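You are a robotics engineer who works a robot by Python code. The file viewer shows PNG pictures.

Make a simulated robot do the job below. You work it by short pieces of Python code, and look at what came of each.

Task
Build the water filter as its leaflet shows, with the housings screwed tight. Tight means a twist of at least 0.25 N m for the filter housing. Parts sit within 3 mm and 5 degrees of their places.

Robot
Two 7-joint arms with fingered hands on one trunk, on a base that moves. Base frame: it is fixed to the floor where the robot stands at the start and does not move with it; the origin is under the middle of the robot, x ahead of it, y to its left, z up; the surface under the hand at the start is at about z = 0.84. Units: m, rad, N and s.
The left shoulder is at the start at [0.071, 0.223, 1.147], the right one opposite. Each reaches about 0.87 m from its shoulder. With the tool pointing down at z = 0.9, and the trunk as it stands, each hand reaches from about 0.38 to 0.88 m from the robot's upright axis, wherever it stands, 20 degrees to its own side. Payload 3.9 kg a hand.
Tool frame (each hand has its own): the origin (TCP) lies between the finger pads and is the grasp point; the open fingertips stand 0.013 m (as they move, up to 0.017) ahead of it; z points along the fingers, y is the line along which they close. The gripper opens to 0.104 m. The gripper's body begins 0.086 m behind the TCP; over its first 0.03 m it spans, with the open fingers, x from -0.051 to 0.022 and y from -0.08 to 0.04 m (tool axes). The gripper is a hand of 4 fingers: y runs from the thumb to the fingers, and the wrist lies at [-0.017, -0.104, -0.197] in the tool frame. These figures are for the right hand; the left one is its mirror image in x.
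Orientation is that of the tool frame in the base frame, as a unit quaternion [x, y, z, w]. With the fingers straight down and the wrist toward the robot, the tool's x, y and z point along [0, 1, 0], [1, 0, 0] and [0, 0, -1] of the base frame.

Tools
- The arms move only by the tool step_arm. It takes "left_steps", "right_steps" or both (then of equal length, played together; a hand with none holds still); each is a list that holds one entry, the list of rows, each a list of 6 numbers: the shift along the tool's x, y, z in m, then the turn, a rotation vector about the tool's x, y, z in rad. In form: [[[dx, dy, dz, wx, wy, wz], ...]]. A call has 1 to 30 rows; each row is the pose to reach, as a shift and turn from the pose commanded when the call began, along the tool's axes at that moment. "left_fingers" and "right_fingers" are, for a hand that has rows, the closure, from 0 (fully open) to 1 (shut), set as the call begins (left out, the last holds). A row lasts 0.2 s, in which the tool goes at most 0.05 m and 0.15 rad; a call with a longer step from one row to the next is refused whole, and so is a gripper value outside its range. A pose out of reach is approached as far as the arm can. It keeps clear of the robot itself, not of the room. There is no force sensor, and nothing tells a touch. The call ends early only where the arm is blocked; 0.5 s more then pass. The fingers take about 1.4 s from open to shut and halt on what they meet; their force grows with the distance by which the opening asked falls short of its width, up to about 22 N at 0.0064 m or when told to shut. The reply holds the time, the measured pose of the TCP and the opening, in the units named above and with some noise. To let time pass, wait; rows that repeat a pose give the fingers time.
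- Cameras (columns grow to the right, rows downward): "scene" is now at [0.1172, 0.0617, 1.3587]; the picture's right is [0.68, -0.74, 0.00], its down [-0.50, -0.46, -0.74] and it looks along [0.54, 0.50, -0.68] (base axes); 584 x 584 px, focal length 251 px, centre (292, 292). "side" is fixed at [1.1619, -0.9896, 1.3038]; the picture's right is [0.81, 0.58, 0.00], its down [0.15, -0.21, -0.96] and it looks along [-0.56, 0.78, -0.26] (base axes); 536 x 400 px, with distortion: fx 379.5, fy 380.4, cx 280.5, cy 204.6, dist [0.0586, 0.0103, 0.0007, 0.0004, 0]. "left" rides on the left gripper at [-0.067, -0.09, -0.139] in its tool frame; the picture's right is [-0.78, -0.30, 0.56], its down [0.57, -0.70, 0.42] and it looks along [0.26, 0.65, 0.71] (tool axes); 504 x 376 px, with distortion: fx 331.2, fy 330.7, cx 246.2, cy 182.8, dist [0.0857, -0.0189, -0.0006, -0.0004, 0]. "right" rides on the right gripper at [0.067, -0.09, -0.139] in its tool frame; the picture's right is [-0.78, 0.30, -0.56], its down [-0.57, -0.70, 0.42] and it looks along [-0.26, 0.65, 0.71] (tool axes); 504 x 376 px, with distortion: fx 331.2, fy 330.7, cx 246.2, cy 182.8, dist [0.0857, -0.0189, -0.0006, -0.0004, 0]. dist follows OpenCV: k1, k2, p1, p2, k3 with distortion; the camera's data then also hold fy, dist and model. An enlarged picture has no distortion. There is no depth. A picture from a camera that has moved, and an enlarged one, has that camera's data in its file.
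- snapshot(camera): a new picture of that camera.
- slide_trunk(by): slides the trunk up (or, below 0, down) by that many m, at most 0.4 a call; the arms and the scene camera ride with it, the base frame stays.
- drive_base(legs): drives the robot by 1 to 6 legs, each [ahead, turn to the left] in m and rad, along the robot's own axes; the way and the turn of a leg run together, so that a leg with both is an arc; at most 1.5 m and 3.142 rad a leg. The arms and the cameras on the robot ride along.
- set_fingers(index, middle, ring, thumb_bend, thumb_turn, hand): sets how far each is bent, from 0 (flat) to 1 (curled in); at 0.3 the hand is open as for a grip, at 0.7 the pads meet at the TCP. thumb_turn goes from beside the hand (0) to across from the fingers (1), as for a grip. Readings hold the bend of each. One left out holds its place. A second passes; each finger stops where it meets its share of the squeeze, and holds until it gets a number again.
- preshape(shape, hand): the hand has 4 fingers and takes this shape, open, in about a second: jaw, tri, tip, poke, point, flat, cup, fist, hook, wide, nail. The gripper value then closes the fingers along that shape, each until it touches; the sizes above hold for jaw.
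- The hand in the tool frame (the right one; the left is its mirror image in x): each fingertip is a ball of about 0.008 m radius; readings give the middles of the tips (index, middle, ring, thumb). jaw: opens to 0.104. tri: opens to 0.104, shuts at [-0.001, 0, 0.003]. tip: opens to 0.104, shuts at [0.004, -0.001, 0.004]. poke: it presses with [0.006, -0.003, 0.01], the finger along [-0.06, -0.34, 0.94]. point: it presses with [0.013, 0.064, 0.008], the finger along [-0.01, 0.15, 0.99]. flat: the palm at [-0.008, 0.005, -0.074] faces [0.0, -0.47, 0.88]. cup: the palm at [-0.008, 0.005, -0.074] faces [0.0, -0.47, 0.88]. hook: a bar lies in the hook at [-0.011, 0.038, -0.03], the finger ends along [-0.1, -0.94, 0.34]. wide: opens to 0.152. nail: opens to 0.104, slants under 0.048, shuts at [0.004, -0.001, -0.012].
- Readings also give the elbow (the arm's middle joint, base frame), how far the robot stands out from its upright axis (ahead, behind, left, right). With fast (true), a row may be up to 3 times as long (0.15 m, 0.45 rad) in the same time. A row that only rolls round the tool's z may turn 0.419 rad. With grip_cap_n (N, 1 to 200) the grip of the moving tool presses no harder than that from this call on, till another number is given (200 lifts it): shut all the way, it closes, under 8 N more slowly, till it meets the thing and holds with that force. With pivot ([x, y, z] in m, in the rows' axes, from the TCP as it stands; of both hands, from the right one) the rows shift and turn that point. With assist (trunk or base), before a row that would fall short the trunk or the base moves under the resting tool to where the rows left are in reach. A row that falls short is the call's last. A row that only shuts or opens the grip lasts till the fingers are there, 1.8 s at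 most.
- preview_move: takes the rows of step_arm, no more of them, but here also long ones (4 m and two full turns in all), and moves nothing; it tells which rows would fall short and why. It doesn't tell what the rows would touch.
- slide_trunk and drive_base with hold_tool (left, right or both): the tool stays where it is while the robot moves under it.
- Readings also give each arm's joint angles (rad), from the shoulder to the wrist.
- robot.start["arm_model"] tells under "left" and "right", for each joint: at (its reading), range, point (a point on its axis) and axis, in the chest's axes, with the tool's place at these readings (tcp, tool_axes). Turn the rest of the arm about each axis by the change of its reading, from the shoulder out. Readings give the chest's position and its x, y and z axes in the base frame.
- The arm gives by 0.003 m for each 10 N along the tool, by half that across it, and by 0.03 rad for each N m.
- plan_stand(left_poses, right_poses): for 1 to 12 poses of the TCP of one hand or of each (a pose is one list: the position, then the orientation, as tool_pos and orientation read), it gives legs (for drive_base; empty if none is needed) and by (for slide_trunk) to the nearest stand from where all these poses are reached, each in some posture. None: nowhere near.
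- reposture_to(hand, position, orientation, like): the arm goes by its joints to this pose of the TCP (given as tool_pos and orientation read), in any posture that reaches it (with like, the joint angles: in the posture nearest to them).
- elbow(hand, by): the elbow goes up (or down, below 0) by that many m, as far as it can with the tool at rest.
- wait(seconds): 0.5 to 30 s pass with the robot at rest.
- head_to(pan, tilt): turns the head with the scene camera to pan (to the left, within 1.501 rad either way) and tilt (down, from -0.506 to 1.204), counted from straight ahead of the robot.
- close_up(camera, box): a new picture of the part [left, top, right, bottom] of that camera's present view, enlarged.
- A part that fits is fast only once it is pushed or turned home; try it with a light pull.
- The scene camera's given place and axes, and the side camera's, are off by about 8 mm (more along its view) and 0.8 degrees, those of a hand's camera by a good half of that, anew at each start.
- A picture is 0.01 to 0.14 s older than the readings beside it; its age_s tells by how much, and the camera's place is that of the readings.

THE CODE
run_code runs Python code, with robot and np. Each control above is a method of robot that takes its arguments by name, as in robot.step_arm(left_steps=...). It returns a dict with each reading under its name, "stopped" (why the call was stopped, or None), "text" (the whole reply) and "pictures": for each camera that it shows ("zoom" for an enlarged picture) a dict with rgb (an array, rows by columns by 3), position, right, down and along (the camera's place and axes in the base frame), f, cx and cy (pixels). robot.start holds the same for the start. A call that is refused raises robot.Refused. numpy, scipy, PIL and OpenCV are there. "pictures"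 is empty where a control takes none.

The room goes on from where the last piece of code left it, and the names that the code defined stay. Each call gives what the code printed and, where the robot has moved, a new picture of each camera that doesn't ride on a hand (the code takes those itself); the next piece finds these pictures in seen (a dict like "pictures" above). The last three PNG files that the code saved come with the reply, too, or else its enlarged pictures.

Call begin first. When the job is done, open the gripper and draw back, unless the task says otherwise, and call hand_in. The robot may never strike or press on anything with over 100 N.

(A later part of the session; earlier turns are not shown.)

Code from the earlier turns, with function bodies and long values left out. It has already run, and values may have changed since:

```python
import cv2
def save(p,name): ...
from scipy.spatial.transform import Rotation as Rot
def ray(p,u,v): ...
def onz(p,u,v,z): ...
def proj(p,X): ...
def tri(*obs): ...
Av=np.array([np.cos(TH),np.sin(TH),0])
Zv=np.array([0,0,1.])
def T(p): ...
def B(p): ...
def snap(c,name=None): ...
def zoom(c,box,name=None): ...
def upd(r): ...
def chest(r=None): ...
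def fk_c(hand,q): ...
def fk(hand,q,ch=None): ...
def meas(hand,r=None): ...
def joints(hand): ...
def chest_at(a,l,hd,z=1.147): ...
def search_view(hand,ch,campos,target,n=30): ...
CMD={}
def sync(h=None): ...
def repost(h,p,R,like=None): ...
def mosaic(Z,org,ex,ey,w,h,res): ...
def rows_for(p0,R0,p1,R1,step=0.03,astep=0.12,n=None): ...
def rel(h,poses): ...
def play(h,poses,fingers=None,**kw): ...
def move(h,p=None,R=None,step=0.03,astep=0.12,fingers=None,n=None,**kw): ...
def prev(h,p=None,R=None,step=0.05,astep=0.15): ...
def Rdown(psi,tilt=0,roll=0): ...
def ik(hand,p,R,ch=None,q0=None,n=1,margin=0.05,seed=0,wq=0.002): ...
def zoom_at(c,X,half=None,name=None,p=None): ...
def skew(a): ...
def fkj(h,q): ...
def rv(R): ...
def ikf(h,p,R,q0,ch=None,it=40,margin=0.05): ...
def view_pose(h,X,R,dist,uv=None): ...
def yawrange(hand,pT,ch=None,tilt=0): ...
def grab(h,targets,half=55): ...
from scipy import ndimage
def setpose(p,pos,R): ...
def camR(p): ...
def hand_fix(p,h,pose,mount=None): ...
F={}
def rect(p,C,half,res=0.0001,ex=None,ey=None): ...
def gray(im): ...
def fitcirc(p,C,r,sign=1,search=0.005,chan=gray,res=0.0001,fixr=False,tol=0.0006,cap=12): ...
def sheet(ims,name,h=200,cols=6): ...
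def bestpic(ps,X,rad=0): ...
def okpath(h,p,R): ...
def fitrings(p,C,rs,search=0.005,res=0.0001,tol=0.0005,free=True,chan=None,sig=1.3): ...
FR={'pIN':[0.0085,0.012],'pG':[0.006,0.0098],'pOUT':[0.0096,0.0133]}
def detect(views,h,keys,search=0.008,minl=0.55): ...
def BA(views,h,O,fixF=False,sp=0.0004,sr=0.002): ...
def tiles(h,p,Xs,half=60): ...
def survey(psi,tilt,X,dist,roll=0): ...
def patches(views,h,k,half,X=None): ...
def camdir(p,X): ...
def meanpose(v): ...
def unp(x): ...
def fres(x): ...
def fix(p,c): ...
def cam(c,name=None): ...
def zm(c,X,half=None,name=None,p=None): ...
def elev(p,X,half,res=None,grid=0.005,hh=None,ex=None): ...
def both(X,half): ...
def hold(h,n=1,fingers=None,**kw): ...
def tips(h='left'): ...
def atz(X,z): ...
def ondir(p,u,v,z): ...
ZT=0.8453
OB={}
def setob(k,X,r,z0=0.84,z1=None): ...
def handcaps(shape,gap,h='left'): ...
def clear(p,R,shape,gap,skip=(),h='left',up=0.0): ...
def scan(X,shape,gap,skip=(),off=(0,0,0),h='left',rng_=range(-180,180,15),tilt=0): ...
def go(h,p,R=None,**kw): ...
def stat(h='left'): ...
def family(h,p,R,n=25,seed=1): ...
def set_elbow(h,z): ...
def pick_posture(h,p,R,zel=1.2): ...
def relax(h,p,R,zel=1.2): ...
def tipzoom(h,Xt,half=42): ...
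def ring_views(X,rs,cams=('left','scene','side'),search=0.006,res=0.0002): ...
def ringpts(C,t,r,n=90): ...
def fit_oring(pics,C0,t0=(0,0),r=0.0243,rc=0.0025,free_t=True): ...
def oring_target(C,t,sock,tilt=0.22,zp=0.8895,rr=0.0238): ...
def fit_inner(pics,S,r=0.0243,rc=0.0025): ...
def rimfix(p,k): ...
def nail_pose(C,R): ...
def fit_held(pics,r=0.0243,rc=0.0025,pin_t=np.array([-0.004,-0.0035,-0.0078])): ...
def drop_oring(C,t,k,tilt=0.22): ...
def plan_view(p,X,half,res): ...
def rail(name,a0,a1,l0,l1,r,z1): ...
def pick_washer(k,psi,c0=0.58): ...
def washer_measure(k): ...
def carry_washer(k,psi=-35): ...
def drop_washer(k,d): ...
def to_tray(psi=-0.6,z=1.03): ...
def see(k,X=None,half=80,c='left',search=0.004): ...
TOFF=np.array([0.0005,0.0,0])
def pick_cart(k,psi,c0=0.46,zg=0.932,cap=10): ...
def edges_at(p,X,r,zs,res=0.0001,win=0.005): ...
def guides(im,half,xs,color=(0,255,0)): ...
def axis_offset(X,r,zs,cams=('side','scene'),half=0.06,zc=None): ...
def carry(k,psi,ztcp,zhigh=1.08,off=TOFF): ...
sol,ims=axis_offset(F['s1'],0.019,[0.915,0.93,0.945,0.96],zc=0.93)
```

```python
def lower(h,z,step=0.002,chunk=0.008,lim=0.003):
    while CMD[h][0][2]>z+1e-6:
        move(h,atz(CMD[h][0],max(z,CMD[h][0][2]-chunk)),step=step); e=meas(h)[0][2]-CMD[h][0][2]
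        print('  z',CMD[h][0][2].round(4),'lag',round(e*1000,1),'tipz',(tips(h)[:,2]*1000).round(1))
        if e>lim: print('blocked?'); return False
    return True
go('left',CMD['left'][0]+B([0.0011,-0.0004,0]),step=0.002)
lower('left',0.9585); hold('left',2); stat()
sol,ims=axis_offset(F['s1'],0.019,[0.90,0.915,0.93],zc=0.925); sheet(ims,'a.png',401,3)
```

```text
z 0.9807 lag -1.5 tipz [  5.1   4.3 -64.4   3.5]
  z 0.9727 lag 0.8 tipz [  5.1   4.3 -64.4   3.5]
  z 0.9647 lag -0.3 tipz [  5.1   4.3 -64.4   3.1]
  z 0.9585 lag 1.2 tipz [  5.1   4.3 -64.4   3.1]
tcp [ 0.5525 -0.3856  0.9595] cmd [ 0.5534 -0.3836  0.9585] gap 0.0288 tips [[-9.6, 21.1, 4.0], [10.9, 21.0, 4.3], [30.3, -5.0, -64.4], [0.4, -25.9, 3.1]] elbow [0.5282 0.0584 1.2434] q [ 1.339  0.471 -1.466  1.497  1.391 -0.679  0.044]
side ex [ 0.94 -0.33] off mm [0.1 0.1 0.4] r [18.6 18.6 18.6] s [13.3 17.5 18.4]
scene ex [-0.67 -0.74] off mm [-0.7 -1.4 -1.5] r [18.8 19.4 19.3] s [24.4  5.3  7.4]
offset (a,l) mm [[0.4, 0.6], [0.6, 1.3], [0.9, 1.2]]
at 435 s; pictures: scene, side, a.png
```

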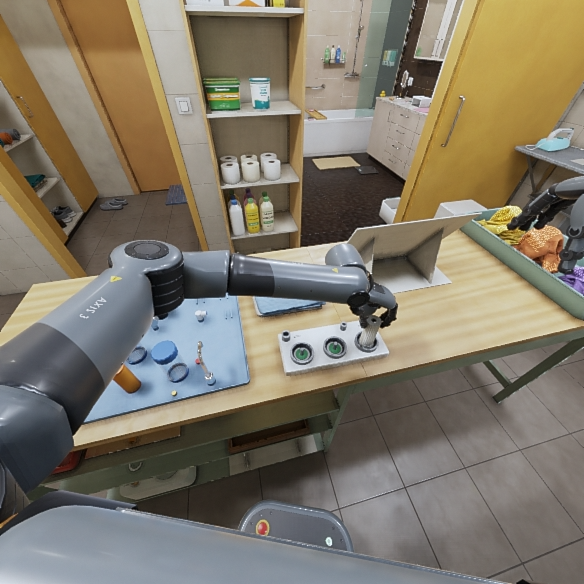

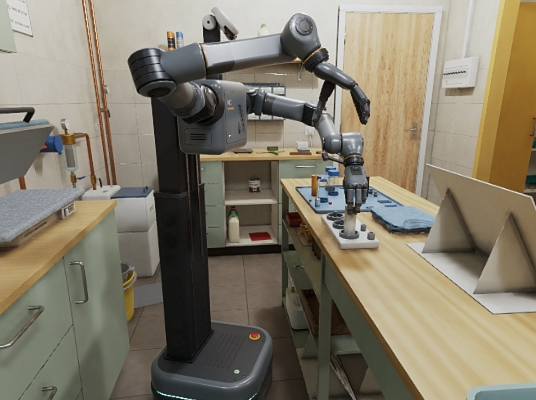

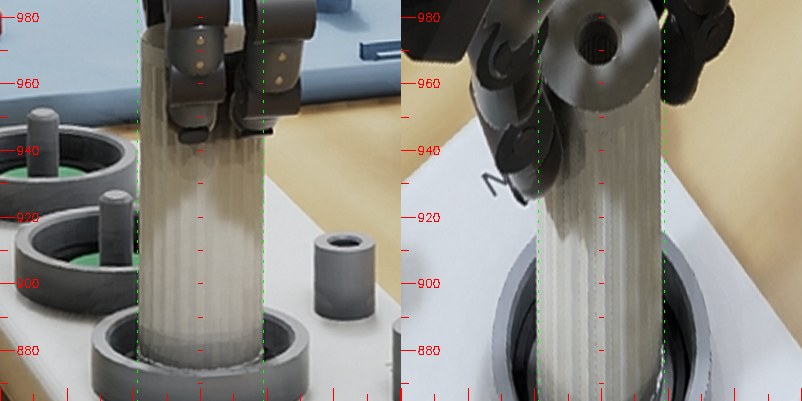

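```python
def seat_release(k,name,c0=0.46,push=0.002):
    P=CMD['left'][0].copy(); move('left',P-[0,0,push],step=0.001); hold('left',2); stat(); move('left',P+[0,0,0.0005],step=0.002)
    hold('left',2,c0); go('left',atz(P,1.0),step=0.01); hold('left',1)
    X=atz(F[k],0.9715); FR[name+'T']=FR['white']; o=see(name+'T',X); o2=see(name+'T',X,None,'scene')
    F[name+'T']=X; setob(name,X,0.019)
    return [o['vis'],elev(zm('side',X),X,0.03)]
ims=seat_release('s1','white'); sheet(ims,'b.png',401,3)
to_tray(-0.9,1.04)
pick_cart('black',-60)
```

```text
tcp [ 0.5517 -0.3845  0.9598] cmd [ 0.5534 -0.3836  0.9565] gap 0.0288 tips [[-8.9, 22.0, 4.7], [10.9, 21.0, 4.3], [30.3, -5.0, -64.4], [0.4, -25.9, 3.1]] elbow [0.5272 0.0562 1.2423] q [ 1.337  0.469 -1.466  1.497  1.388 -0.677  0.045]
see whiteT [ 0.5532 -0.3833  0.9715] d [ 0.0004 -0.      0.    ] 0.73
see whiteT [ 0.554  -0.3836  0.9715] d [ 0.0012 -0.0003  0.    ] 0.69
see black [0.824  0.208  0.9446] d [0.     0.0004 0.    ] 0.77
tcp [0.8238 0.2086 0.9305] cmd [0.8236 0.2076 0.932 ] gap 0.0569 tips [[-10.2, 35.7, 4.3], [10.1, 36.4, 4.3], [29.9, -7.6, -54.4], [0.5, -36.6, 3.3]] elbow [0.4646 0.3237 1.2747] q [ 0.897  1.384 -1.229  1.141  2.323 -0.801 -1.073]
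tcp [0.8241 0.2084 0.9303] cmd [0.8236 0.2076 0.932 ] gap 0.0293 tips [[-8.8, 22.1, 3.9], [10.5, 20.5, 3.7], [29.5, -5.3, -62.9], [-0.2, -25.3, 2.8]] elbow [0.4643 0.3205 1.2744] q [ 0.897  1.384 -1.227  1.14   2.323 -0.803 -1.075]
tcp [0.8232 0.2076 0.9525] cmd [0.8236 0.2076 0.952 ] gap 0.0293 tips [[-8.8, 22.1, 3.9], [10.5, 20.5, 3.7], [30.0, -4.7, -64.3], [-0.2, -25.3, 2.8]] elbow [0.4599 0.3287 1.2855] q [ 0.918  1.422 -1.222  1.18   2.307 -0.82  -1.037]
at 454 s; pictures: scene, side, b.png, a.png
```

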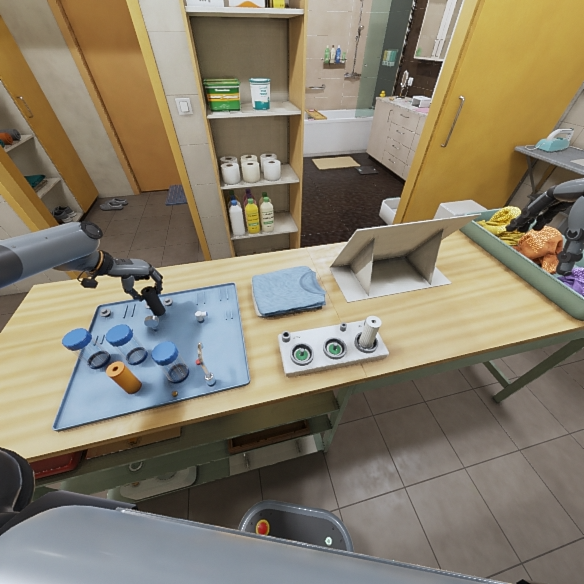

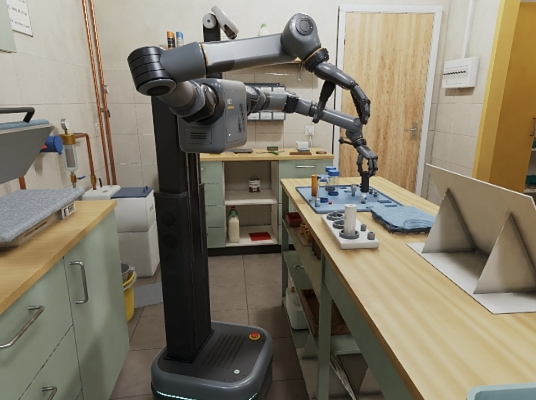

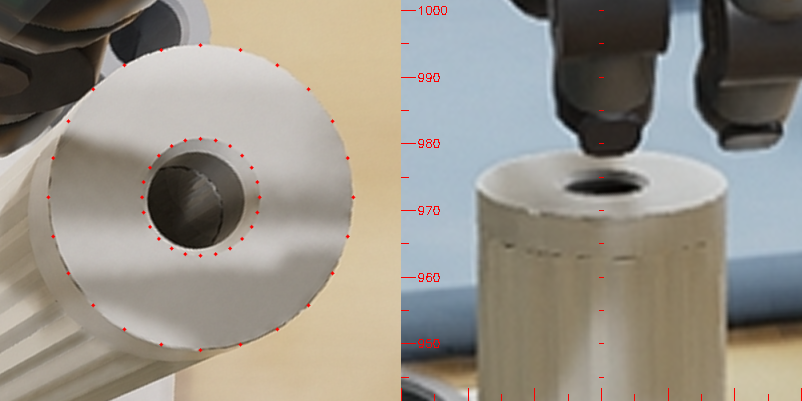

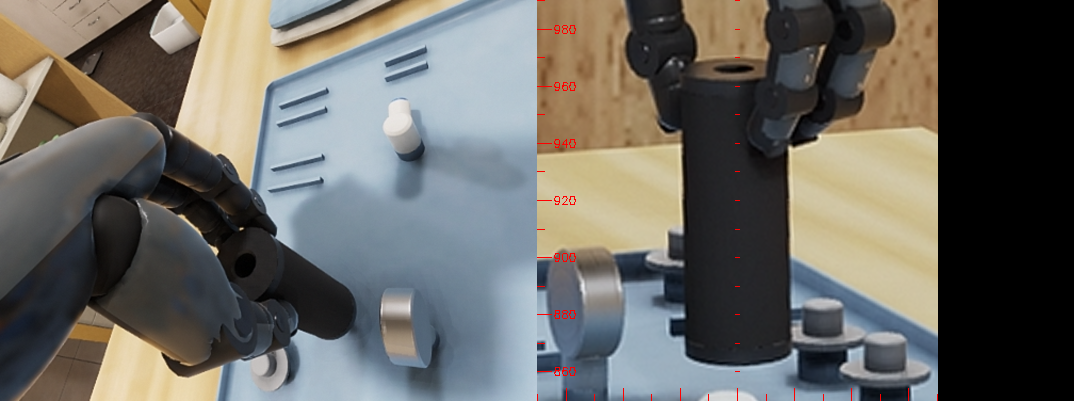

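```python
def edge1(p,X,r,zs,sgn,res=0.0001,win=0.004):
    d=X-p['position']; d[2]=0; d/=np.linalg.norm(d); ex=np.cross(d,Zv); out=[]; xs=sgn*r+np.arange(-win,win,res); img=np.asarray(p['rgb']).astype(np.float32)
    for z in zs:
        prof=0
        for dz in np.linspace(-0.003,0.003,13):
            uv=proj(p,atz(X,z+dz)+xs[:,None]*ex); prof=prof+np.stack([ndimage.map_coordinates(img[...,c],uv.T[::-1],order=1) for c in range(3)],1)/13
        g=np.linalg.norm(np.gradient(ndimage.gaussian_filter1d(prof,2,axis=0),axis=0),axis=1); out.append((g.max(),xs[g.argmax()]-sgn*r,r))
    return ex,np.array(out)
def axis_offset(X,r,zs,cams=(('side',0),('scene',0)),half=0.06,zc=None,ref=None):
    A=[];b=[];ims=[]
    for c,sg in cams:
        Y=atz(X,zc or np.mean(zs)); p=zm(c,Y,100 if c in ('left','right') else None)
        if ref and c!='side':
            p2=rimfix(p,ref); print(' rimfix',T(p2['position']-p['position'])); p=p2
        ex,o=edges_at(p,X,r,zs) if sg==0 else edge1(p,X,r,zs,sg)
        print(c,'ex',T(ex)[:2].round(2),'off mm',(o[:,1]*1000).round(1),'r',(o[:,2]*1000).round(1),'s',o[:,0].round(1))
        A.append(T(ex)[:2]); b.append(o[:,1]); ims.append(guides(elev(p,Y,half,grid=0.01),half,[-r,r]))
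    sol=np.linalg.lstsq(np.array(A),np.array(b),rcond=None)[0].T; print('offset (a,l) mm',(sol*1000).round(1).tolist())
    return sol,ims
carry('s2',-95,0.932+(0.902-ZT))
sol,ims=axis_offset(F['s2'],0.0188,[0.908,0.92,0.935,0.95],(('side',-1),('scene',0)),zc=0.92,ref='s2'); sheet(ims,'a.png',401,3)
```

```text
tcp [ 0.5553 -0.289   0.9883] cmd [ 0.5564 -0.2883  0.9887] gap 0.0282 tips [[-8.9, 21.3, 3.7], [10.5, 20.5, 3.7], [30.0, -4.7, -64.3], [-0.2, -25.5, 3.3]] elbow [0.539  0.1567 1.2635] q [ 1.299  0.815 -1.45   1.871  1.361 -0.691  0.086]
side ex [ 0.95 -0.31] off mm [0.7 0.7 0.7 0.2] r [18.8 18.8 18.8 18.8] s [16.1 22.5 36.6 34.2]
 rimfix [ 0.0002  0.     -0.    ]
scene ex [-0.53 -0.85] off mm [-1.5 -1.  -1.1 -1.2] r [19.2 18.6 18.6 18.6] s [ 4.7 28.  36.4 38.5]
offset (a,l) mm [[1.1, 1.1], [0.9, 0.6], [1.0, 0.7], [0.5, 1.0]]
at 464 s; pictures: scene, side, a.png
```

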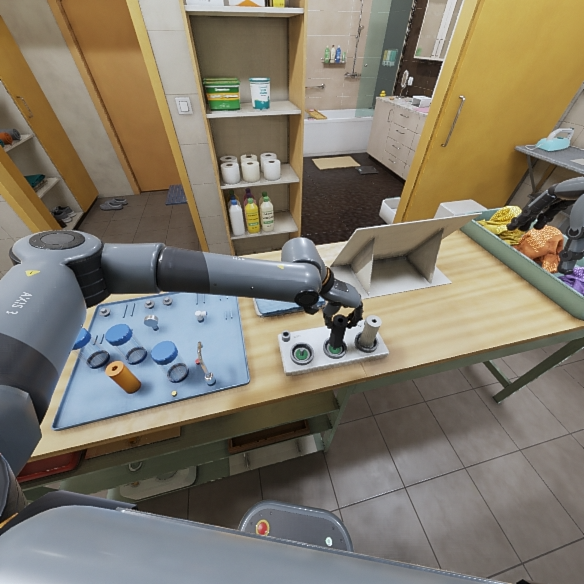

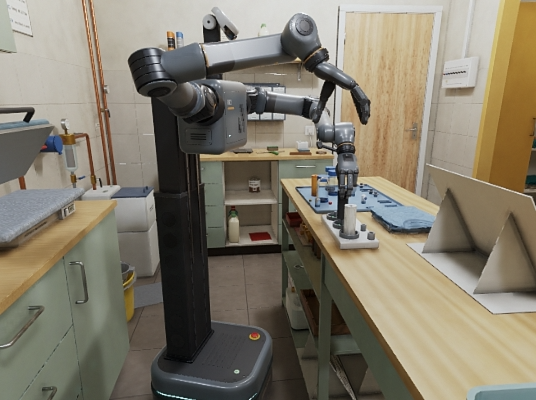

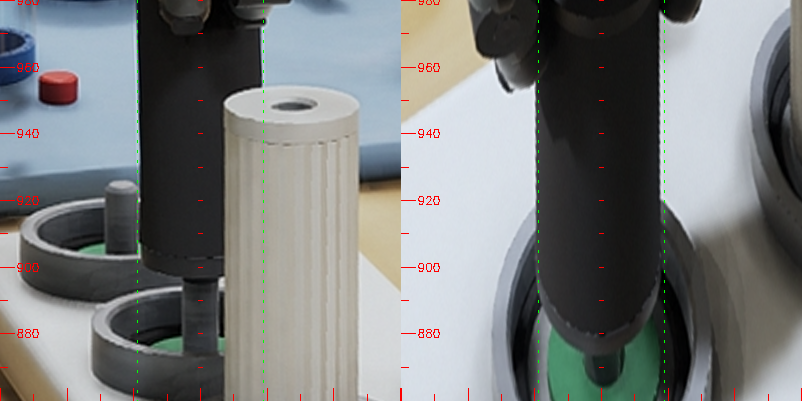

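```python
go('left',CMD['left'][0]+B([-0.0009,-0.0007,0]),step=0.002)
if lower('left',0.9595):
    ims=seat_release('s2','black'); sheet(ims,'b.png',401,3)
    to_tray(-1.2,1.05)
    print(scan(atz(F['orange'],0.932),'tri',0.055,skip=('orange',),rng_=range(-120,-40,10)))
    R=Rdown(np.radians(-100)); print(prev('left',atz(F['orange'],1.02),R)['text']); stat()
```

```text
z 0.9807 lag -0.6 tipz [  3.7   3.7 -64.3   3.3]
  z 0.9727 lag 1.1 tipz [  3.7   3.7 -64.3   3.3]
  z 0.9647 lag 0.8 tipz [  3.7   3.7 -64.3   3.3]
  z 0.9595 lag -1.1 tipz [  3.7   3.7 -64.3   3.3]
tcp [ 0.5557 -0.2891  0.9589] cmd [ 0.5555 -0.289   0.9575] gap 0.0295 tips [[-8.9, 21.3, 3.7], [10.5, 20.5, 3.7], [30.0, -4.7, -64.3], [-0.2, -25.5, 3.3]] elbow [0.5376 0.1469 1.2532] q [ 1.274  0.785 -1.492  1.833  1.319 -0.644  0.089]
see blackT [ 0.5565 -0.2888  0.9715] d [-0.0003 -0.0005  0.    ] 0.83
see blackT [ 0.5573 -0.2889  0.9715] d [ 0.0004 -0.0006  0.    ] 0.77
[(-120, 0.0294, 'h1'), (-110, 0.0241, 'h1'), (-100, 0.0215, 'h1'), (-90, 0.0221, 'h1'), (-80, 0.0233, 'h2'), (-70, 0.019, 'h2'), (-60, 0.0164, 'h2'), (-50, 0.0157, 'h2')]
every row is in reach
left fingertips at the last pose, as now bent (base frame): [[0.261, 0.557, 1.016], [0.279, 0.568, 1.016], [0.271, 0.614, 1.074], [0.23, 0.622, 1.017]]
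tcp [ 0.7013 -0.0491  1.0502] cmd [ 0.7  -0.05  1.05] gap 0.0558 tips [[-10.0, 35.8, 3.0], [10.7, 36.2, 3.6], [30.1, -7.1, -54.5], [0.2, -37.0, 3.0]] elbow [0.4625 0.3234 1.3309] q [ 1.173  1.487 -1.304  2.018  1.635 -0.679 -0.052]
at 477 s; pictures: scene, side, b.png
```

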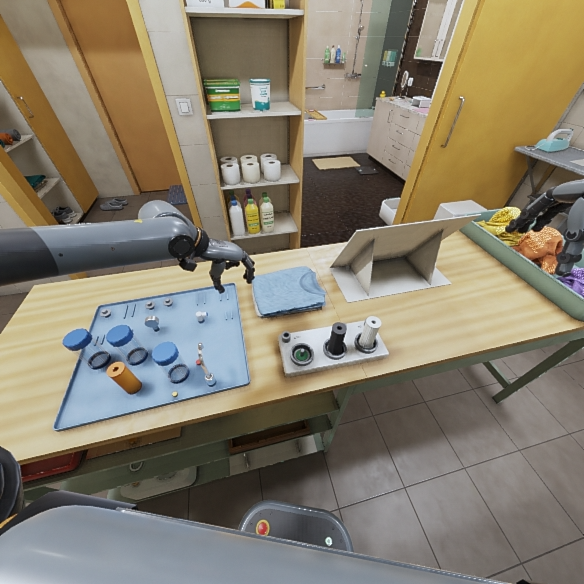

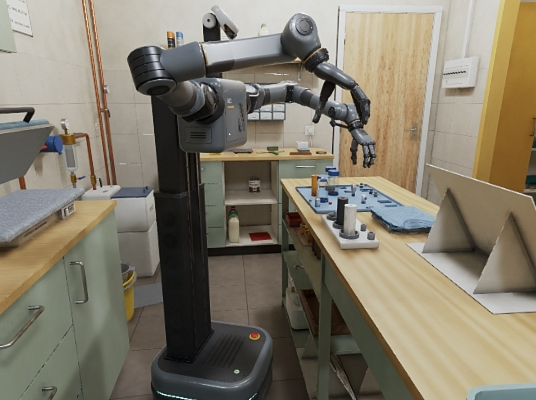

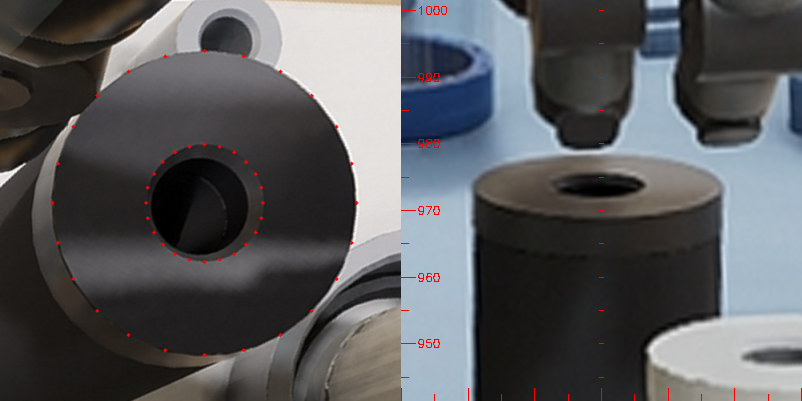

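```python
set_elbow('left',1.2); stat()
pick_cart('orange',-100)
```

```text
tcp [ 0.7008 -0.0492  1.0502] cmd [ 0.7  -0.05  1.05] gap 0.0558 tips [[-10.0, 35.8, 3.0], [10.7, 36.2, 3.6], [30.1, -7.1, -54.5], [0.2, -37.0, 3.0]] elbow [0.4497 0.3228 1.2044] q [ 0.55   1.185 -0.506  1.986  1.37  -1.08  -0.084]
see orange [0.5898 0.2555 0.9446] d [0.0002 0.0006 0.    ] 0.78
tcp [0.5896 0.2544 0.9308] cmd [0.5892 0.2553 0.932 ] gap 0.0558 tips [[-10.0, 35.8, 3.0], [10.7, 36.2, 3.6], [30.1, -7.1, -54.5], [0.2, -37.0, 3.0]] elbow [0.2897 0.4181 1.2151] q [-0.468  1.29   0.267  1.82   1.955 -1.33  -1.452]
tcp [0.5895 0.2543 0.9308] cmd [0.5892 0.2553 0.932 ] gap 0.028 tips [[-8.8, 22.3, 4.3], [11.0, 20.3, 4.0], [29.9, -7.3, -61.1], [-0.1, -24.7, 2.6]] elbow [0.2897 0.4181 1.2151] q [-0.468  1.29   0.267  1.82   1.957 -1.33  -1.452]
tcp [0.5877 0.2552 0.9511] cmd [0.5892 0.2553 0.952 ] gap 0.028 tips [[-8.8, 22.3, 4.3], [11.0, 20.3, 4.0], [30.2, -4.8, -64.3], [-0.1, -24.7, 2.6]] elbow [0.2852 0.4185 1.2215] q [-0.503  1.302  0.337  1.848  1.976 -1.358 -1.426]
at 488 s; pictures: scene, side, a.png
```

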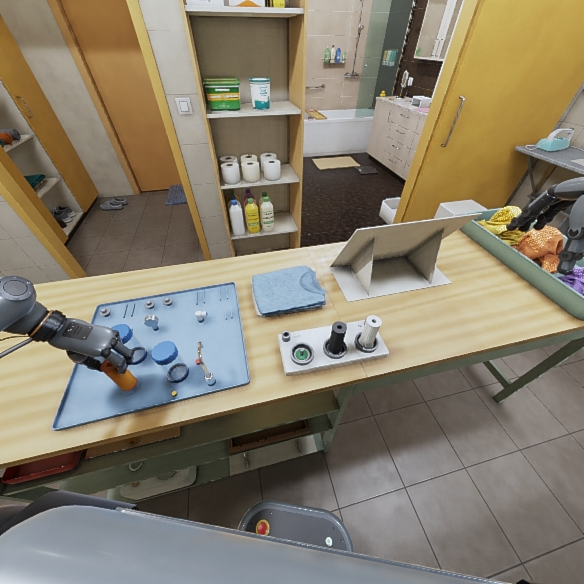

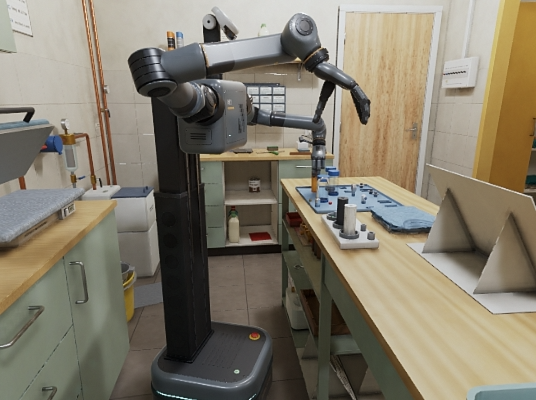

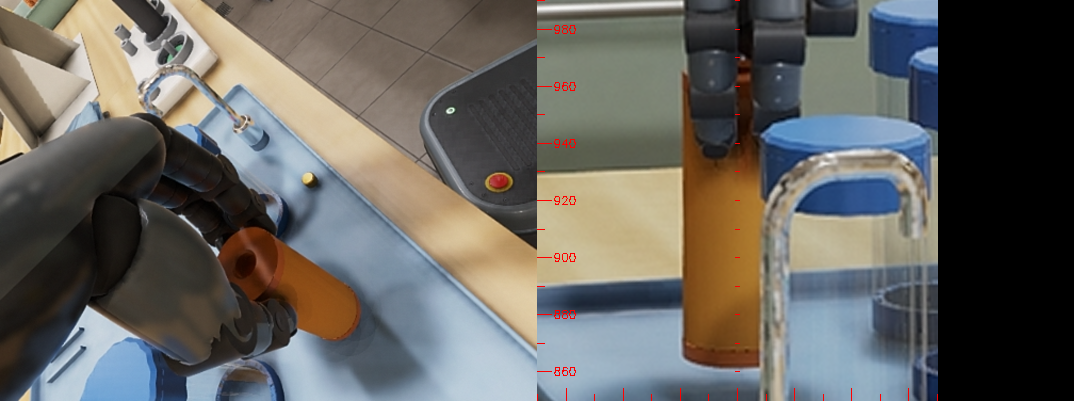

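```python
carry('s3',-95,0.932+(0.902-ZT),zhigh=1.095)
sol,ims=axis_offset(F['s3'],0.0188,[0.908,0.92,0.935,0.95],(('side',-1),('scene',0)),zc=0.92,ref='s3'); sheet(ims,'a.png',401,3)
```

```text
preview: left hand would fall short: row 4 (row 4: joint 1, 2 at its end (1 is at the shoulder); short by 0.041 m and 0.14 rad; another posture of the arm reaches the last pose; with assist the robot looks for a place from which the rows are in reach)
left fi
Traceback (most recent call last):
  File "code87", line 2, in <module>
    carry('s3',-95,0.932+(0.902-ZT),zhigh=1.095)
    ~~~~~^^^^^^^^^^^^^^^^^^^^^^^^^^^^^^^^^^^^^^^
  File "code81", line 33, in carry
    go('left',atz(P,zhigh),R,step=0.025); go('left',atz(P,ztcp),R,step=0.015); hold('left',3); stat()
    ~~^^^^^^^^^^^^^^^^^^^^^^^^^^^^^^^^^^
  File "code40", line 4, in go
    if not okpath(h,p,R): raise RuntimeError('not reachable')
                          ^^^^^^^^^^^^^^^^^^^^^^^^^^^^^^^^^^^
RuntimeError: not reachable
at 494 s; pictures: scene, side
```

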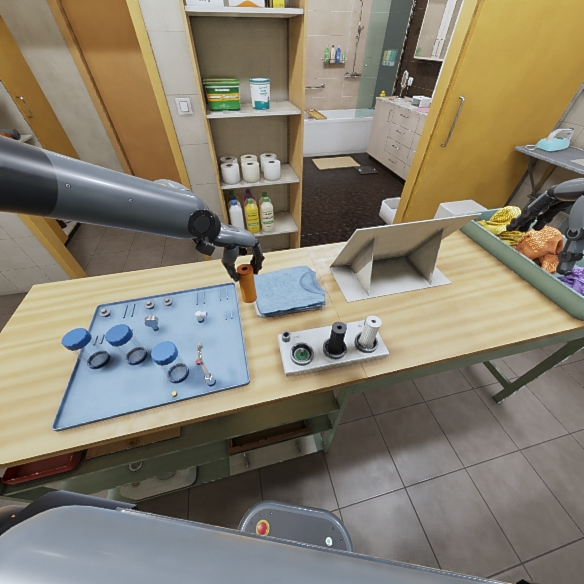

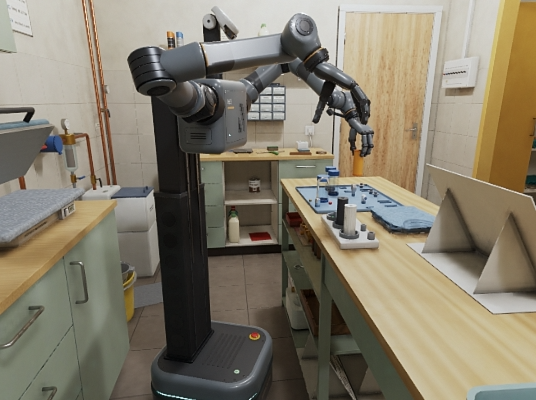

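```python
stat(); set_elbow('left',1.2); stat()
R=Rdown(np.radians(-95)); print(prev('left',atz(F['s3'],1.095),R)['text'][:300])
```

```text
tcp [ 0.6808 -0.0794  1.096 ] cmd [ 0.68  -0.08   1.095] gap 0.0273 tips [[-8.9, 20.5, 4.1], [11.0, 20.3, 4.0], [29.8, -3.8, -64.2], [-0.1, -24.7, 2.6]] elbow [0.4313 0.2358 1.4637] q [-0.831  2.559  0.716  1.943  2.234 -0.356 -0.086]
tcp [ 0.6813 -0.0796  1.0959] cmd [ 0.68  -0.08   1.095] gap 0.0273 tips [[-8.9, 20.5, 4.1], [11.0, 20.3, 4.0], [29.8, -3.8, -64.2], [-0.1, -24.7, 2.6]] elbow [0.441  0.2726 1.4229] q [-1.108  2.412  1.023  1.958  1.883 -0.489  0.106]
left hand would fall short: row 4 (row 4: joint 1, 2 at its end (1 is at the shoulder); short by 0.041 m and 0.14 rad; another posture of the arm reaches the last pose; with assist the robot looks for a place from which the rows are in reach)
left fingertips at the last pose, as now bent (base frame
at 495 s; pictures: scene, side
```

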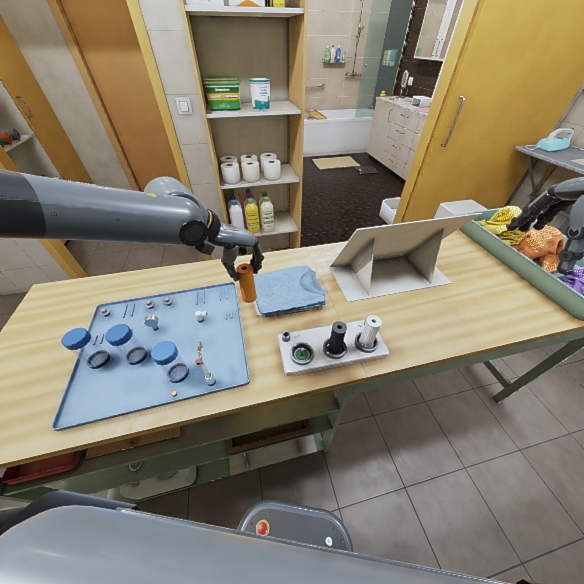

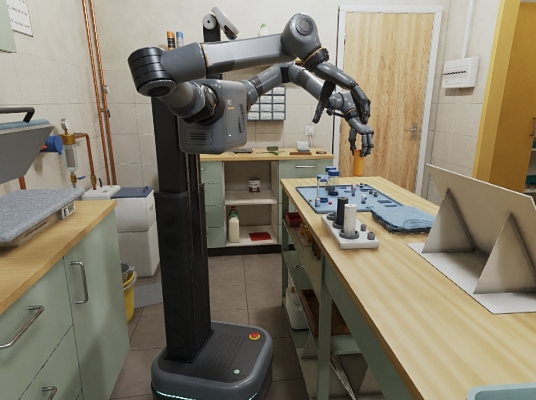

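```python
def check_joint_path(h,q1,foot=0.09):
    q0=joints(h); P=[fk(h,q0+(q1-q0)*s_) for s_ in np.linspace(0,1,21)]
    Ft=np.array([T(p+R[:,2]*foot) for p,R,_ in P]); print('foot min',Ft.min(0),'max',Ft.max(0),'max tilt',np.degrees(max(np.arccos(-R[2,2]) for p,R,_ in P)).round(1))
tp_=B([0.70,-0.09,1.11]); R=Rdown(-1.2)
el,q=pick_posture('left',tp_,R,1.33); print(el,q); check_joint_path('left',q)
```

```text
[0.4798 0.2983 1.2426] [ 0.8075  1.2085 -0.6371  1.9714  1.4426 -1.1198  0.0324]
code89:4: RuntimeWarning: invalid value encountered in arccos
  Ft=np.array([T(p+R[:,2]*foot) for p,R,_ in P]); print('foot min',Ft.min(0),'max',Ft.max(0),'max tilt',np.degrees(max(np.arccos(-R[2,2]) for p,R,_ in P)).round(1))
foot min [ 0.6795 -0.09    1.006 ] max [0.772  0.1443 1.0876] max tilt 10.2
at 495 s; pictures: none, as the robot has not moved
```

```python
go('left',CMD['left'][0]+[0,0,0.015])
repost('left',tp_,R,q); stat()
R=Rdown(np.radians(-95)); P=F['s3']-R@TOFF
go('left',atz(P,1.09),R,step=0.025); go('left',atz(P,0.932+(0.902-ZT)),R,step=0.015); hold('left',3); stat()
sol,ims=axis_offset(F['s3'],0.0188,[0.908,0.92,0.935,0.95],(('side',-1),('scene',0)),zc=0.92,ref='s3'); sheet(ims,'a.png',401,3)
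```

```text
Traceback (most recent call last):
  File "code90", line 3, in <module>
    repost('left',tp_,R,q); stat()
    ~~~~~~^^^^^^^^^^^^^^^^
  File "code9", line 8, in repost
    r=upd(robot.reposture_to(**kw)); CMD[h]=(np.array(p),np.array(R)); return r
          ~~~~~~~~~~~~~~~~~~^^^^^^
Refused: it found no way there; nothing moved
at 495 s; pictures: scene, side
```

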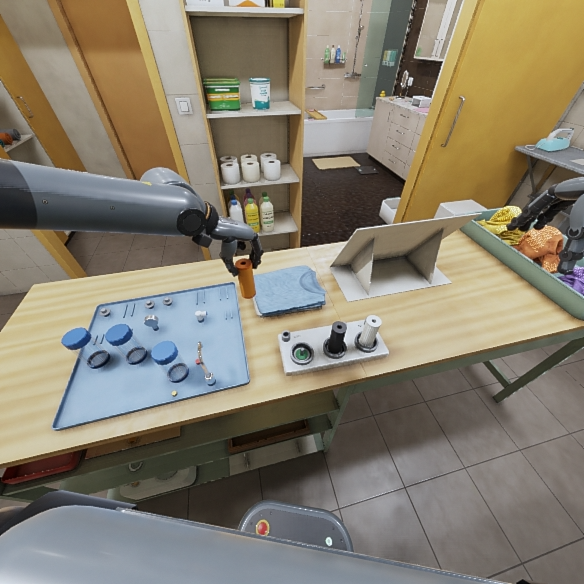

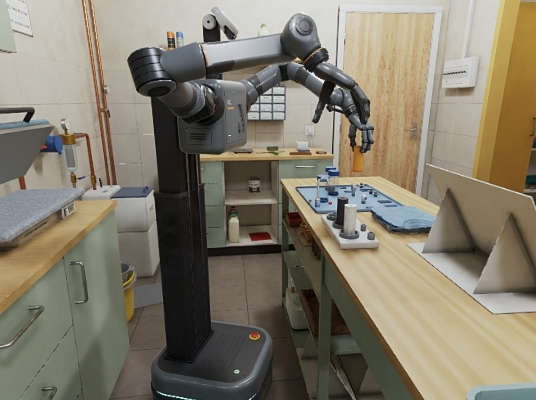

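```python
go('left',B([0.70,0.13,1.11]),Rdown(-1.2),step=0.025); stat()
set_elbow('left',1.2); stat()
tp_=B([0.72,0.10,1.11]); R=Rdown(-1.2)
el,q=pick_posture('left',tp_,R,1.22); print(el,q); check_joint_path('left',q)
```

```text
tcp [0.7002 0.1298 1.1103] cmd [0.7  0.13 1.11] gap 0.0272 tips [[-8.9, 20.5, 4.1], [11.0, 20.3, 4.0], [29.8, -3.8, -64.2], [-0.1, -24.7, 2.6]] elbow [0.3667 0.3737 1.3903] q [-0.881  1.972  0.787  1.831  2.32  -0.831 -0.728]
tcp [0.7002 0.128  1.1093] cmd [0.7  0.13 1.11] gap 0.0272 tips [[-8.9, 20.5, 4.1], [11.0, 20.3, 4.0], [29.8, -3.8, -64.2], [-0.1, -24.7, 2.6]] elbow [0.3667 0.3737 1.3903] q [-0.881  1.972  0.787  1.833  2.32  -0.831 -0.726]
[0.3989 0.3741 1.2293] [ 0.2275  1.3449  0.0121  1.896   1.6969 -1.2644 -0.4221]
foot min [0.7004 0.1    1.0193] max [0.72   0.1824 1.035 ] max tilt 1.7
at 498 s; pictures: scene, side
```

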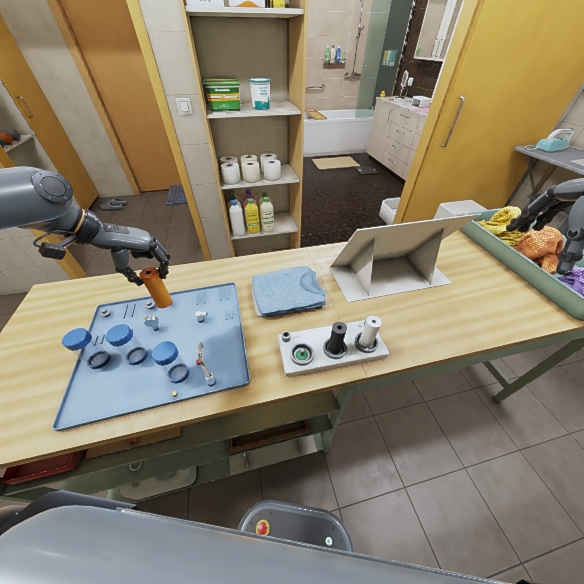

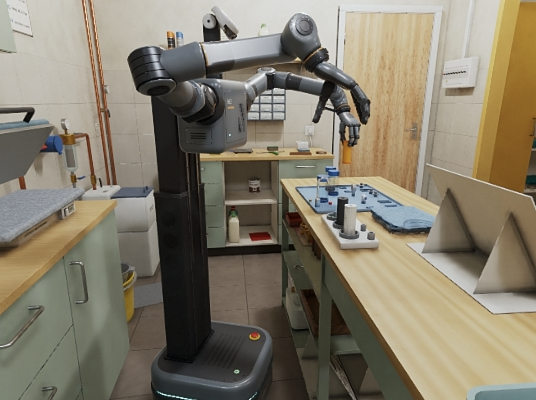

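```python
repost('left',tp_,R,q); stat()
go('left',B([0.68,-0.08,1.09]),Rdown(-1.1),step=0.025); stat()
R=Rdown(np.radians(-95)); P=F['s3']-R@TOFF
go('left',atz(P,1.07),R,step=0.025); go('left',atz(P,0.932+(0.902-ZT)),R,step=0.015); hold('left',3); stat()
sol,ims=axis_offset(F['s3'],0.0188,[0.908,0.92,0.935,0.95],(('side',-1),('scene',0)),zc=0.92,ref='s3'); sheet(ims,'a.png',401,3)
```

```text
tcp [0.7218 0.1001 1.1111] cmd [0.72 0.1  1.11] gap 0.0271 tips [[-8.9, 20.5, 4.1], [11.0, 20.3, 4.0], [29.8, -3.8, -64.2], [-0.1, -24.7, 2.6]] elbow [0.3995 0.3754 1.2289] q [ 0.227  1.337  0.017  1.894  1.693 -1.271 -0.422]
tcp [ 0.6805 -0.0804  1.0908] cmd [ 0.68 -0.08  1.09] gap 0.0273 tips [[-8.4, 21.8, 4.2], [11.0, 20.3, 4.0], [29.8, -3.8, -64.2], [-1.0, -24.7, 3.8]] elbow [0.4589 0.3015 1.1898] q [ 0.583  1.098 -0.452  2.082  1.225 -1.22   0.155]
tcp [ 0.5598 -0.1934  0.9885] cmd [ 0.5604 -0.1935  0.9887] gap 0.028 tips [[-8.4, 21.8, 4.2], [11.0, 20.3, 4.0], [29.8, -3.8, -64.2], [-0.5, -24.6, 2.6]] elbow [0.4737 0.2377 1.1352] q [ 0.628  0.829 -0.775  2.072  1.178 -1.14  -0.187]
side ex [ 0.96 -0.29] off mm [-1.3 -1.1 -1.  -0.8] r [18.8 18.8 18.8 18.8] s [19.  19.1 18.6 18.9]
 rimfix [ 0.0002  0.     -0.    ]
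scene ex [-0.32 -0.95] off mm [-2.2 -1.8 -1.6 -1.3] r [19.  18.7 18.6 18.6] s [ 9.7 16.8 23.6 26.8]
offset (a,l) mm [[-0.6, 2.5], [-0.5, 2.1], [-0.5, 1.8], [-0.4, 1.5]]
at 507 s; pictures: scene, side, a.png
```

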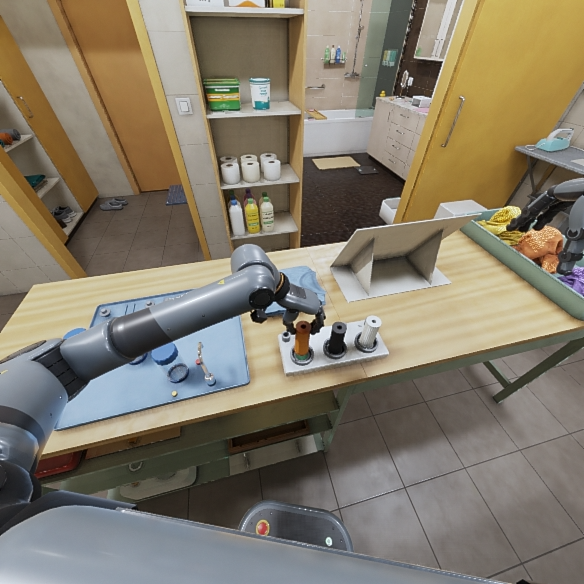

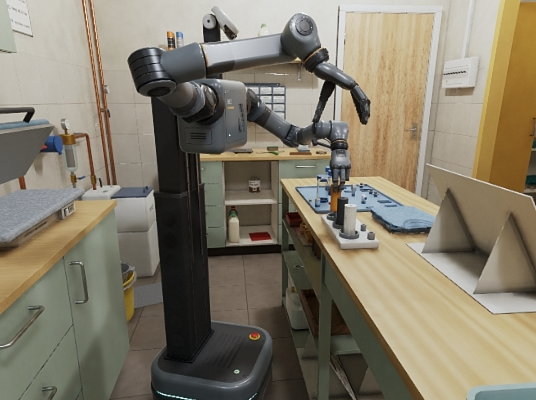

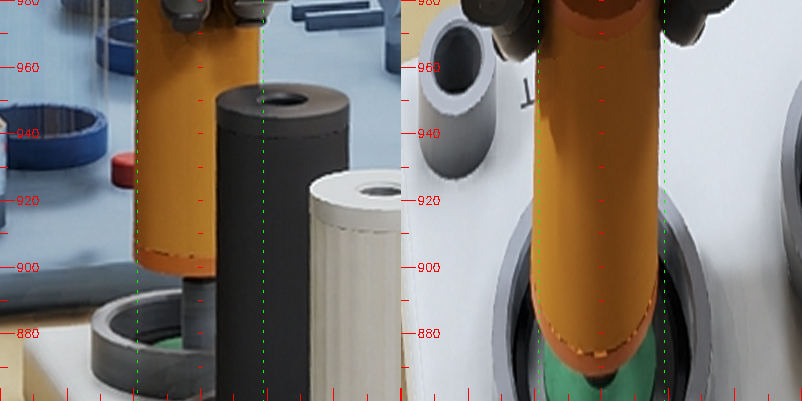

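```python
go('left',CMD['left'][0]+B([0.0006,-0.0006,0]),Rot.from_rotvec(Av*-0.022).as_matrix()@CMD['left'][1],step=0.002,n=2); hold('left',2)
sol,ims=axis_offset(F['s3'],0.0188,[0.91,0.92,0.935,0.95],(('side',-1),('scene',0)),zc=0.92,ref='s3')
go('left',CMD['left'][0]-B([*sol[:2].mean(0),0]),step=0.002)
if lower('left',0.9595):
    ims=seat_release('s3','orange'); sheet(ims,'b.png',401,3)
```

```text
side ex [ 0.96 -0.29] off mm [0.5 0.7 0.7 0.5] r [18.8 18.8 18.8 18.8] s [20.7 18.1 17.8 18. ]
 rimfix [ 0.0001  0.0001 -0.    ]
scene ex [-0.32 -0.95] off mm [-0.6 -0.7 -0.7 -0.7] r [18.9 18.7 18.6 18.6] s [11.2 14.8 25.8 23.7]
offset (a,l) mm [[0.6, 0.4], [0.9, 0.4], [0.9, 0.4], [0.7, 0.5]]
  z 0.9807 lag -1.2 tipz [  3.8   3.9 -64.2   2.9]
  z 0.9727 lag -0.2 tipz [  3.8   3.9 -64.2   2.9]
  z 0.9647 lag 1.7 tipz [  3.8   5.6 -64.2   2.6]
  z 0.9595 lag 0.5 tipz [  3.8   5.6 -64.2   2.6]
tcp [ 0.5611 -0.1946  0.9601] cmd [ 0.5603 -0.1945  0.9575] gap 0.0279 tips [[-9.0, 21.8, 3.8], [11.0, 19.8, 5.6], [29.8, -3.8, -64.2], [0.1, -25.2, 2.6]] elbow [0.4611 0.2405 1.1245] q [ 0.586  0.812 -0.806  2.035  1.134 -1.075 -0.227]
see orangeT [ 0.5607 -0.1936  0.9715] d [-0.0003 -0.      0.    ] 0.74
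see orangeT [ 0.5611 -0.1936  0.9715] d [ 0.0002 -0.0001  0.    ] 0.74
at 518 s; pictures: scene, side, b.png
```

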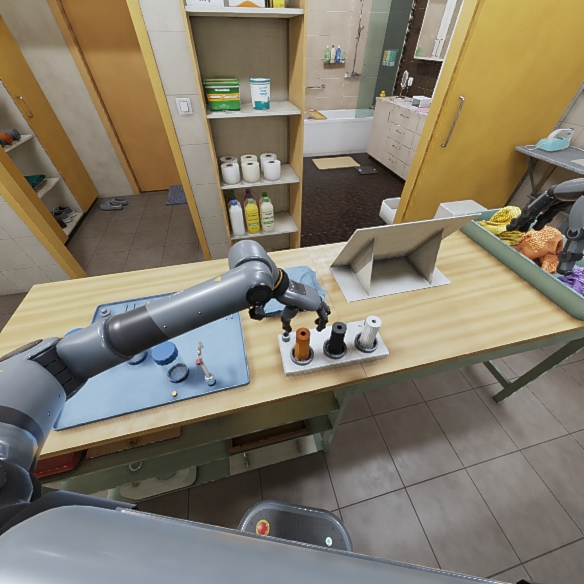

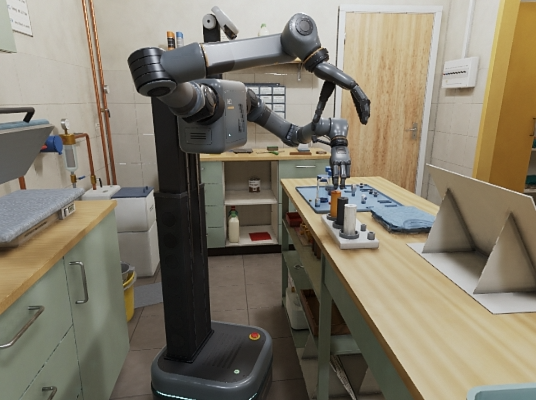

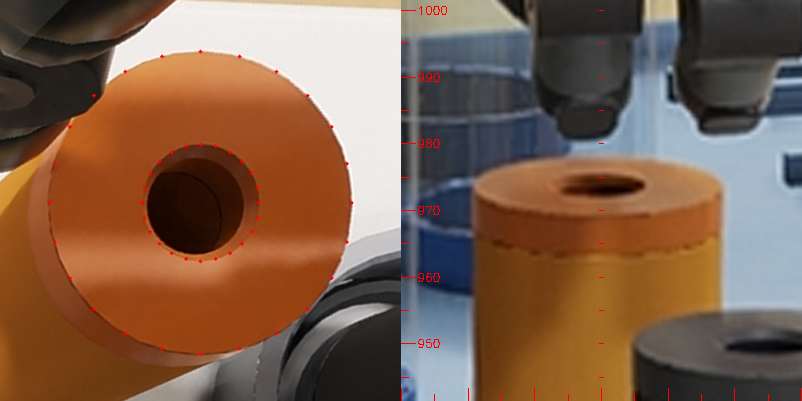

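```python
to_tray(-0.6,1.05); stat()
ims=[]
for k in ['c1','c2','c3']:
    X=atz(F[k],0.860); ims.append(elev(zm('side',X),X,0.025))
    print(k,scan(atz(F[k],0.864),'tri',0.046,skip=(k,),rng_=range(-60,60,15)))
sheet(ims,'a.png',401,3)
```

```text
tcp [ 0.7    -0.0496  1.0489] cmd [ 0.7  -0.05  1.05] gap 0.0559 tips [[-9.9, 34.7, 4.3], [11.0, 36.2, 4.0], [30.1, -7.1, -53.7], [-0.1, -37.1, 2.8]] elbow [0.4532 0.3323 1.2415] q [ 0.656  1.321 -0.778  2.152  0.902 -1.052  0.84 ]
c1 [(-45, 0.0072, 'rimfar_40'), (-30, 0.005, 'rimfar_41'), (-15, 0.0046, 'rimfar_43'), (0, 0.0062, 'rimfar_45'), (15, 0.0049, 'rimfar_42'), (30, 0.0055, 'rimfar_44'), (45, 0.0079, 'c2_d')]
c2 [(-45, 0.0063, 'rimfar_52'), (-30, 0.0041, 'rimfar_54'), (-15, 0.0039, 'rimfar_55'), (0, 0.0053, 'rimfar_57'), (15, 0.0042, 'rimfar_55'), (30, 0.0046, 'rimfar_56'), (45, 0.0071, 'rimfar_58')]
c3 [(-15, 0.005, 'rimfar_82'), (0, 0.0067, 'rimfar_79'), (15, 0.0053, 'rimfar_81'), (30, 0.006, 'rimfar_83'), (45, 0.0085, 'rimfar_84')]
at 522 s; pictures: scene, side, a.png
```

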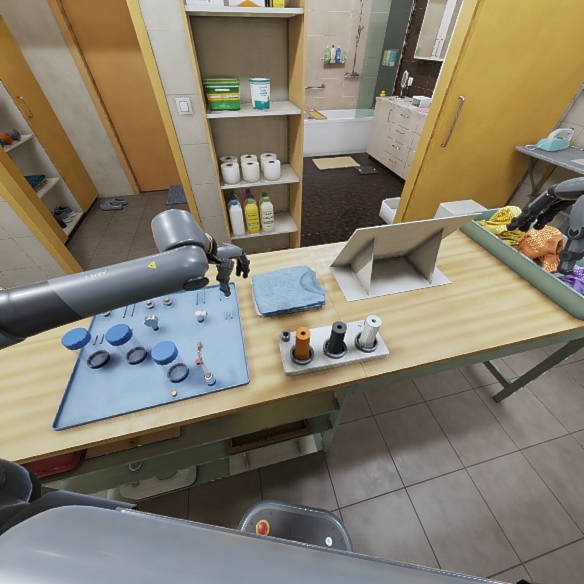

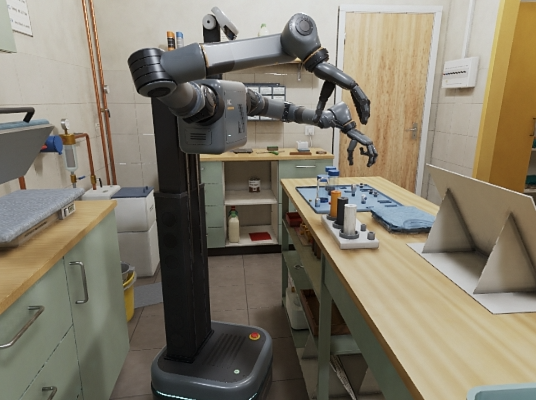

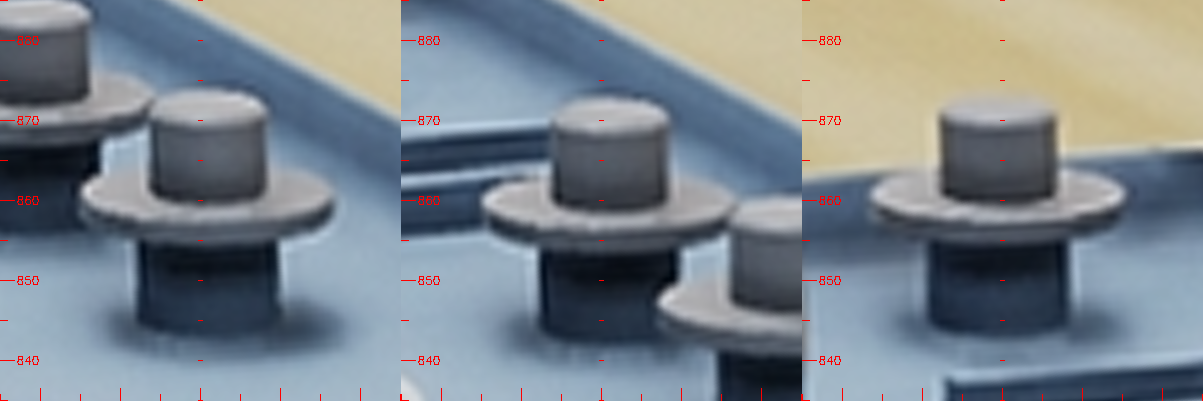

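```python
FR['c1']=FR['c2']=FR['c3']=[0.0159]
def pick_cap(k,psi):
    R=Rdown(np.radians(psi)); X=atz(F[k],0.8605); P=X-R@TOFF
    go('left',atz(P,1.02),R,fingers=0.56); go('left',atz(P,0.888),R,step=0.02); hold('left',2)
    o=see(k,X)
    if o['inl']>0.4: P=P+0.8*(o['C']-X)
    go('left',atz(P,0.8637),R,step=0.006); hold('left',2); stat()
    a=tipzoom('left',[0,0,0.003],70)['rgb']
    hold('left',1,1.0,grip_cap_n=7); hold('left',2); stat()
    go('left',atz(P,0.884),R,step=0.003); hold('left',1); stat()
    Y=atz(F[k],0.878); OB.pop(k); OB.pop(k+'_d')
    sheet([o['vis'],a,tipzoom('left',[0,0,0.003],70)['rgb'],elev(zm('side',Y),Y,0.035)],'a.png',376,2)
pick_cap('c1',-15)
```

```text
see c1 [0.8733 0.1911 0.8605] d [0.0018 0.0011 0.    ] 0.72
tcp [0.8725 0.1909 0.8627] cmd [0.8728 0.1904 0.8637] gap 0.0454 tips [[-10.2, 29.8, 3.9], [11.5, 30.9, 3.6], [30.1, -7.1, -53.7], [0.5, -31.9, 2.8]] elbow [0.4526 0.3073 1.1754] q [ 0.557  1.115 -0.85   1.187  1.077 -0.572  0.4  ]
tcp [0.8725 0.1908 0.8627] cmd [0.8728 0.1904 0.8637] gap 0.0264 tips [[-8.9, 20.5, 3.7], [10.8, 17.9, 4.2], [29.9, -6.9, -61.5], [-0.3, -22.8, 1.5]] elbow [0.4526 0.3073 1.1754] q [ 0.557  1.115 -0.85   1.187  1.077 -0.572  0.4  ]
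tcp [0.8731 0.1915 0.8843] cmd [0.8728 0.1904 0.884 ] gap 0.0263 tips [[-8.9, 20.5, 3.7], [10.8, 17.9, 4.2], [30.3, -4.9, -64.5], [-0.3, -22.8, 1.5]] elbow [0.4502 0.3136 1.1896] q [ 0.557  1.157 -0.831  1.243  1.084 -0.607  0.417]
at 533 s; pictures: scene, side, a.png
```

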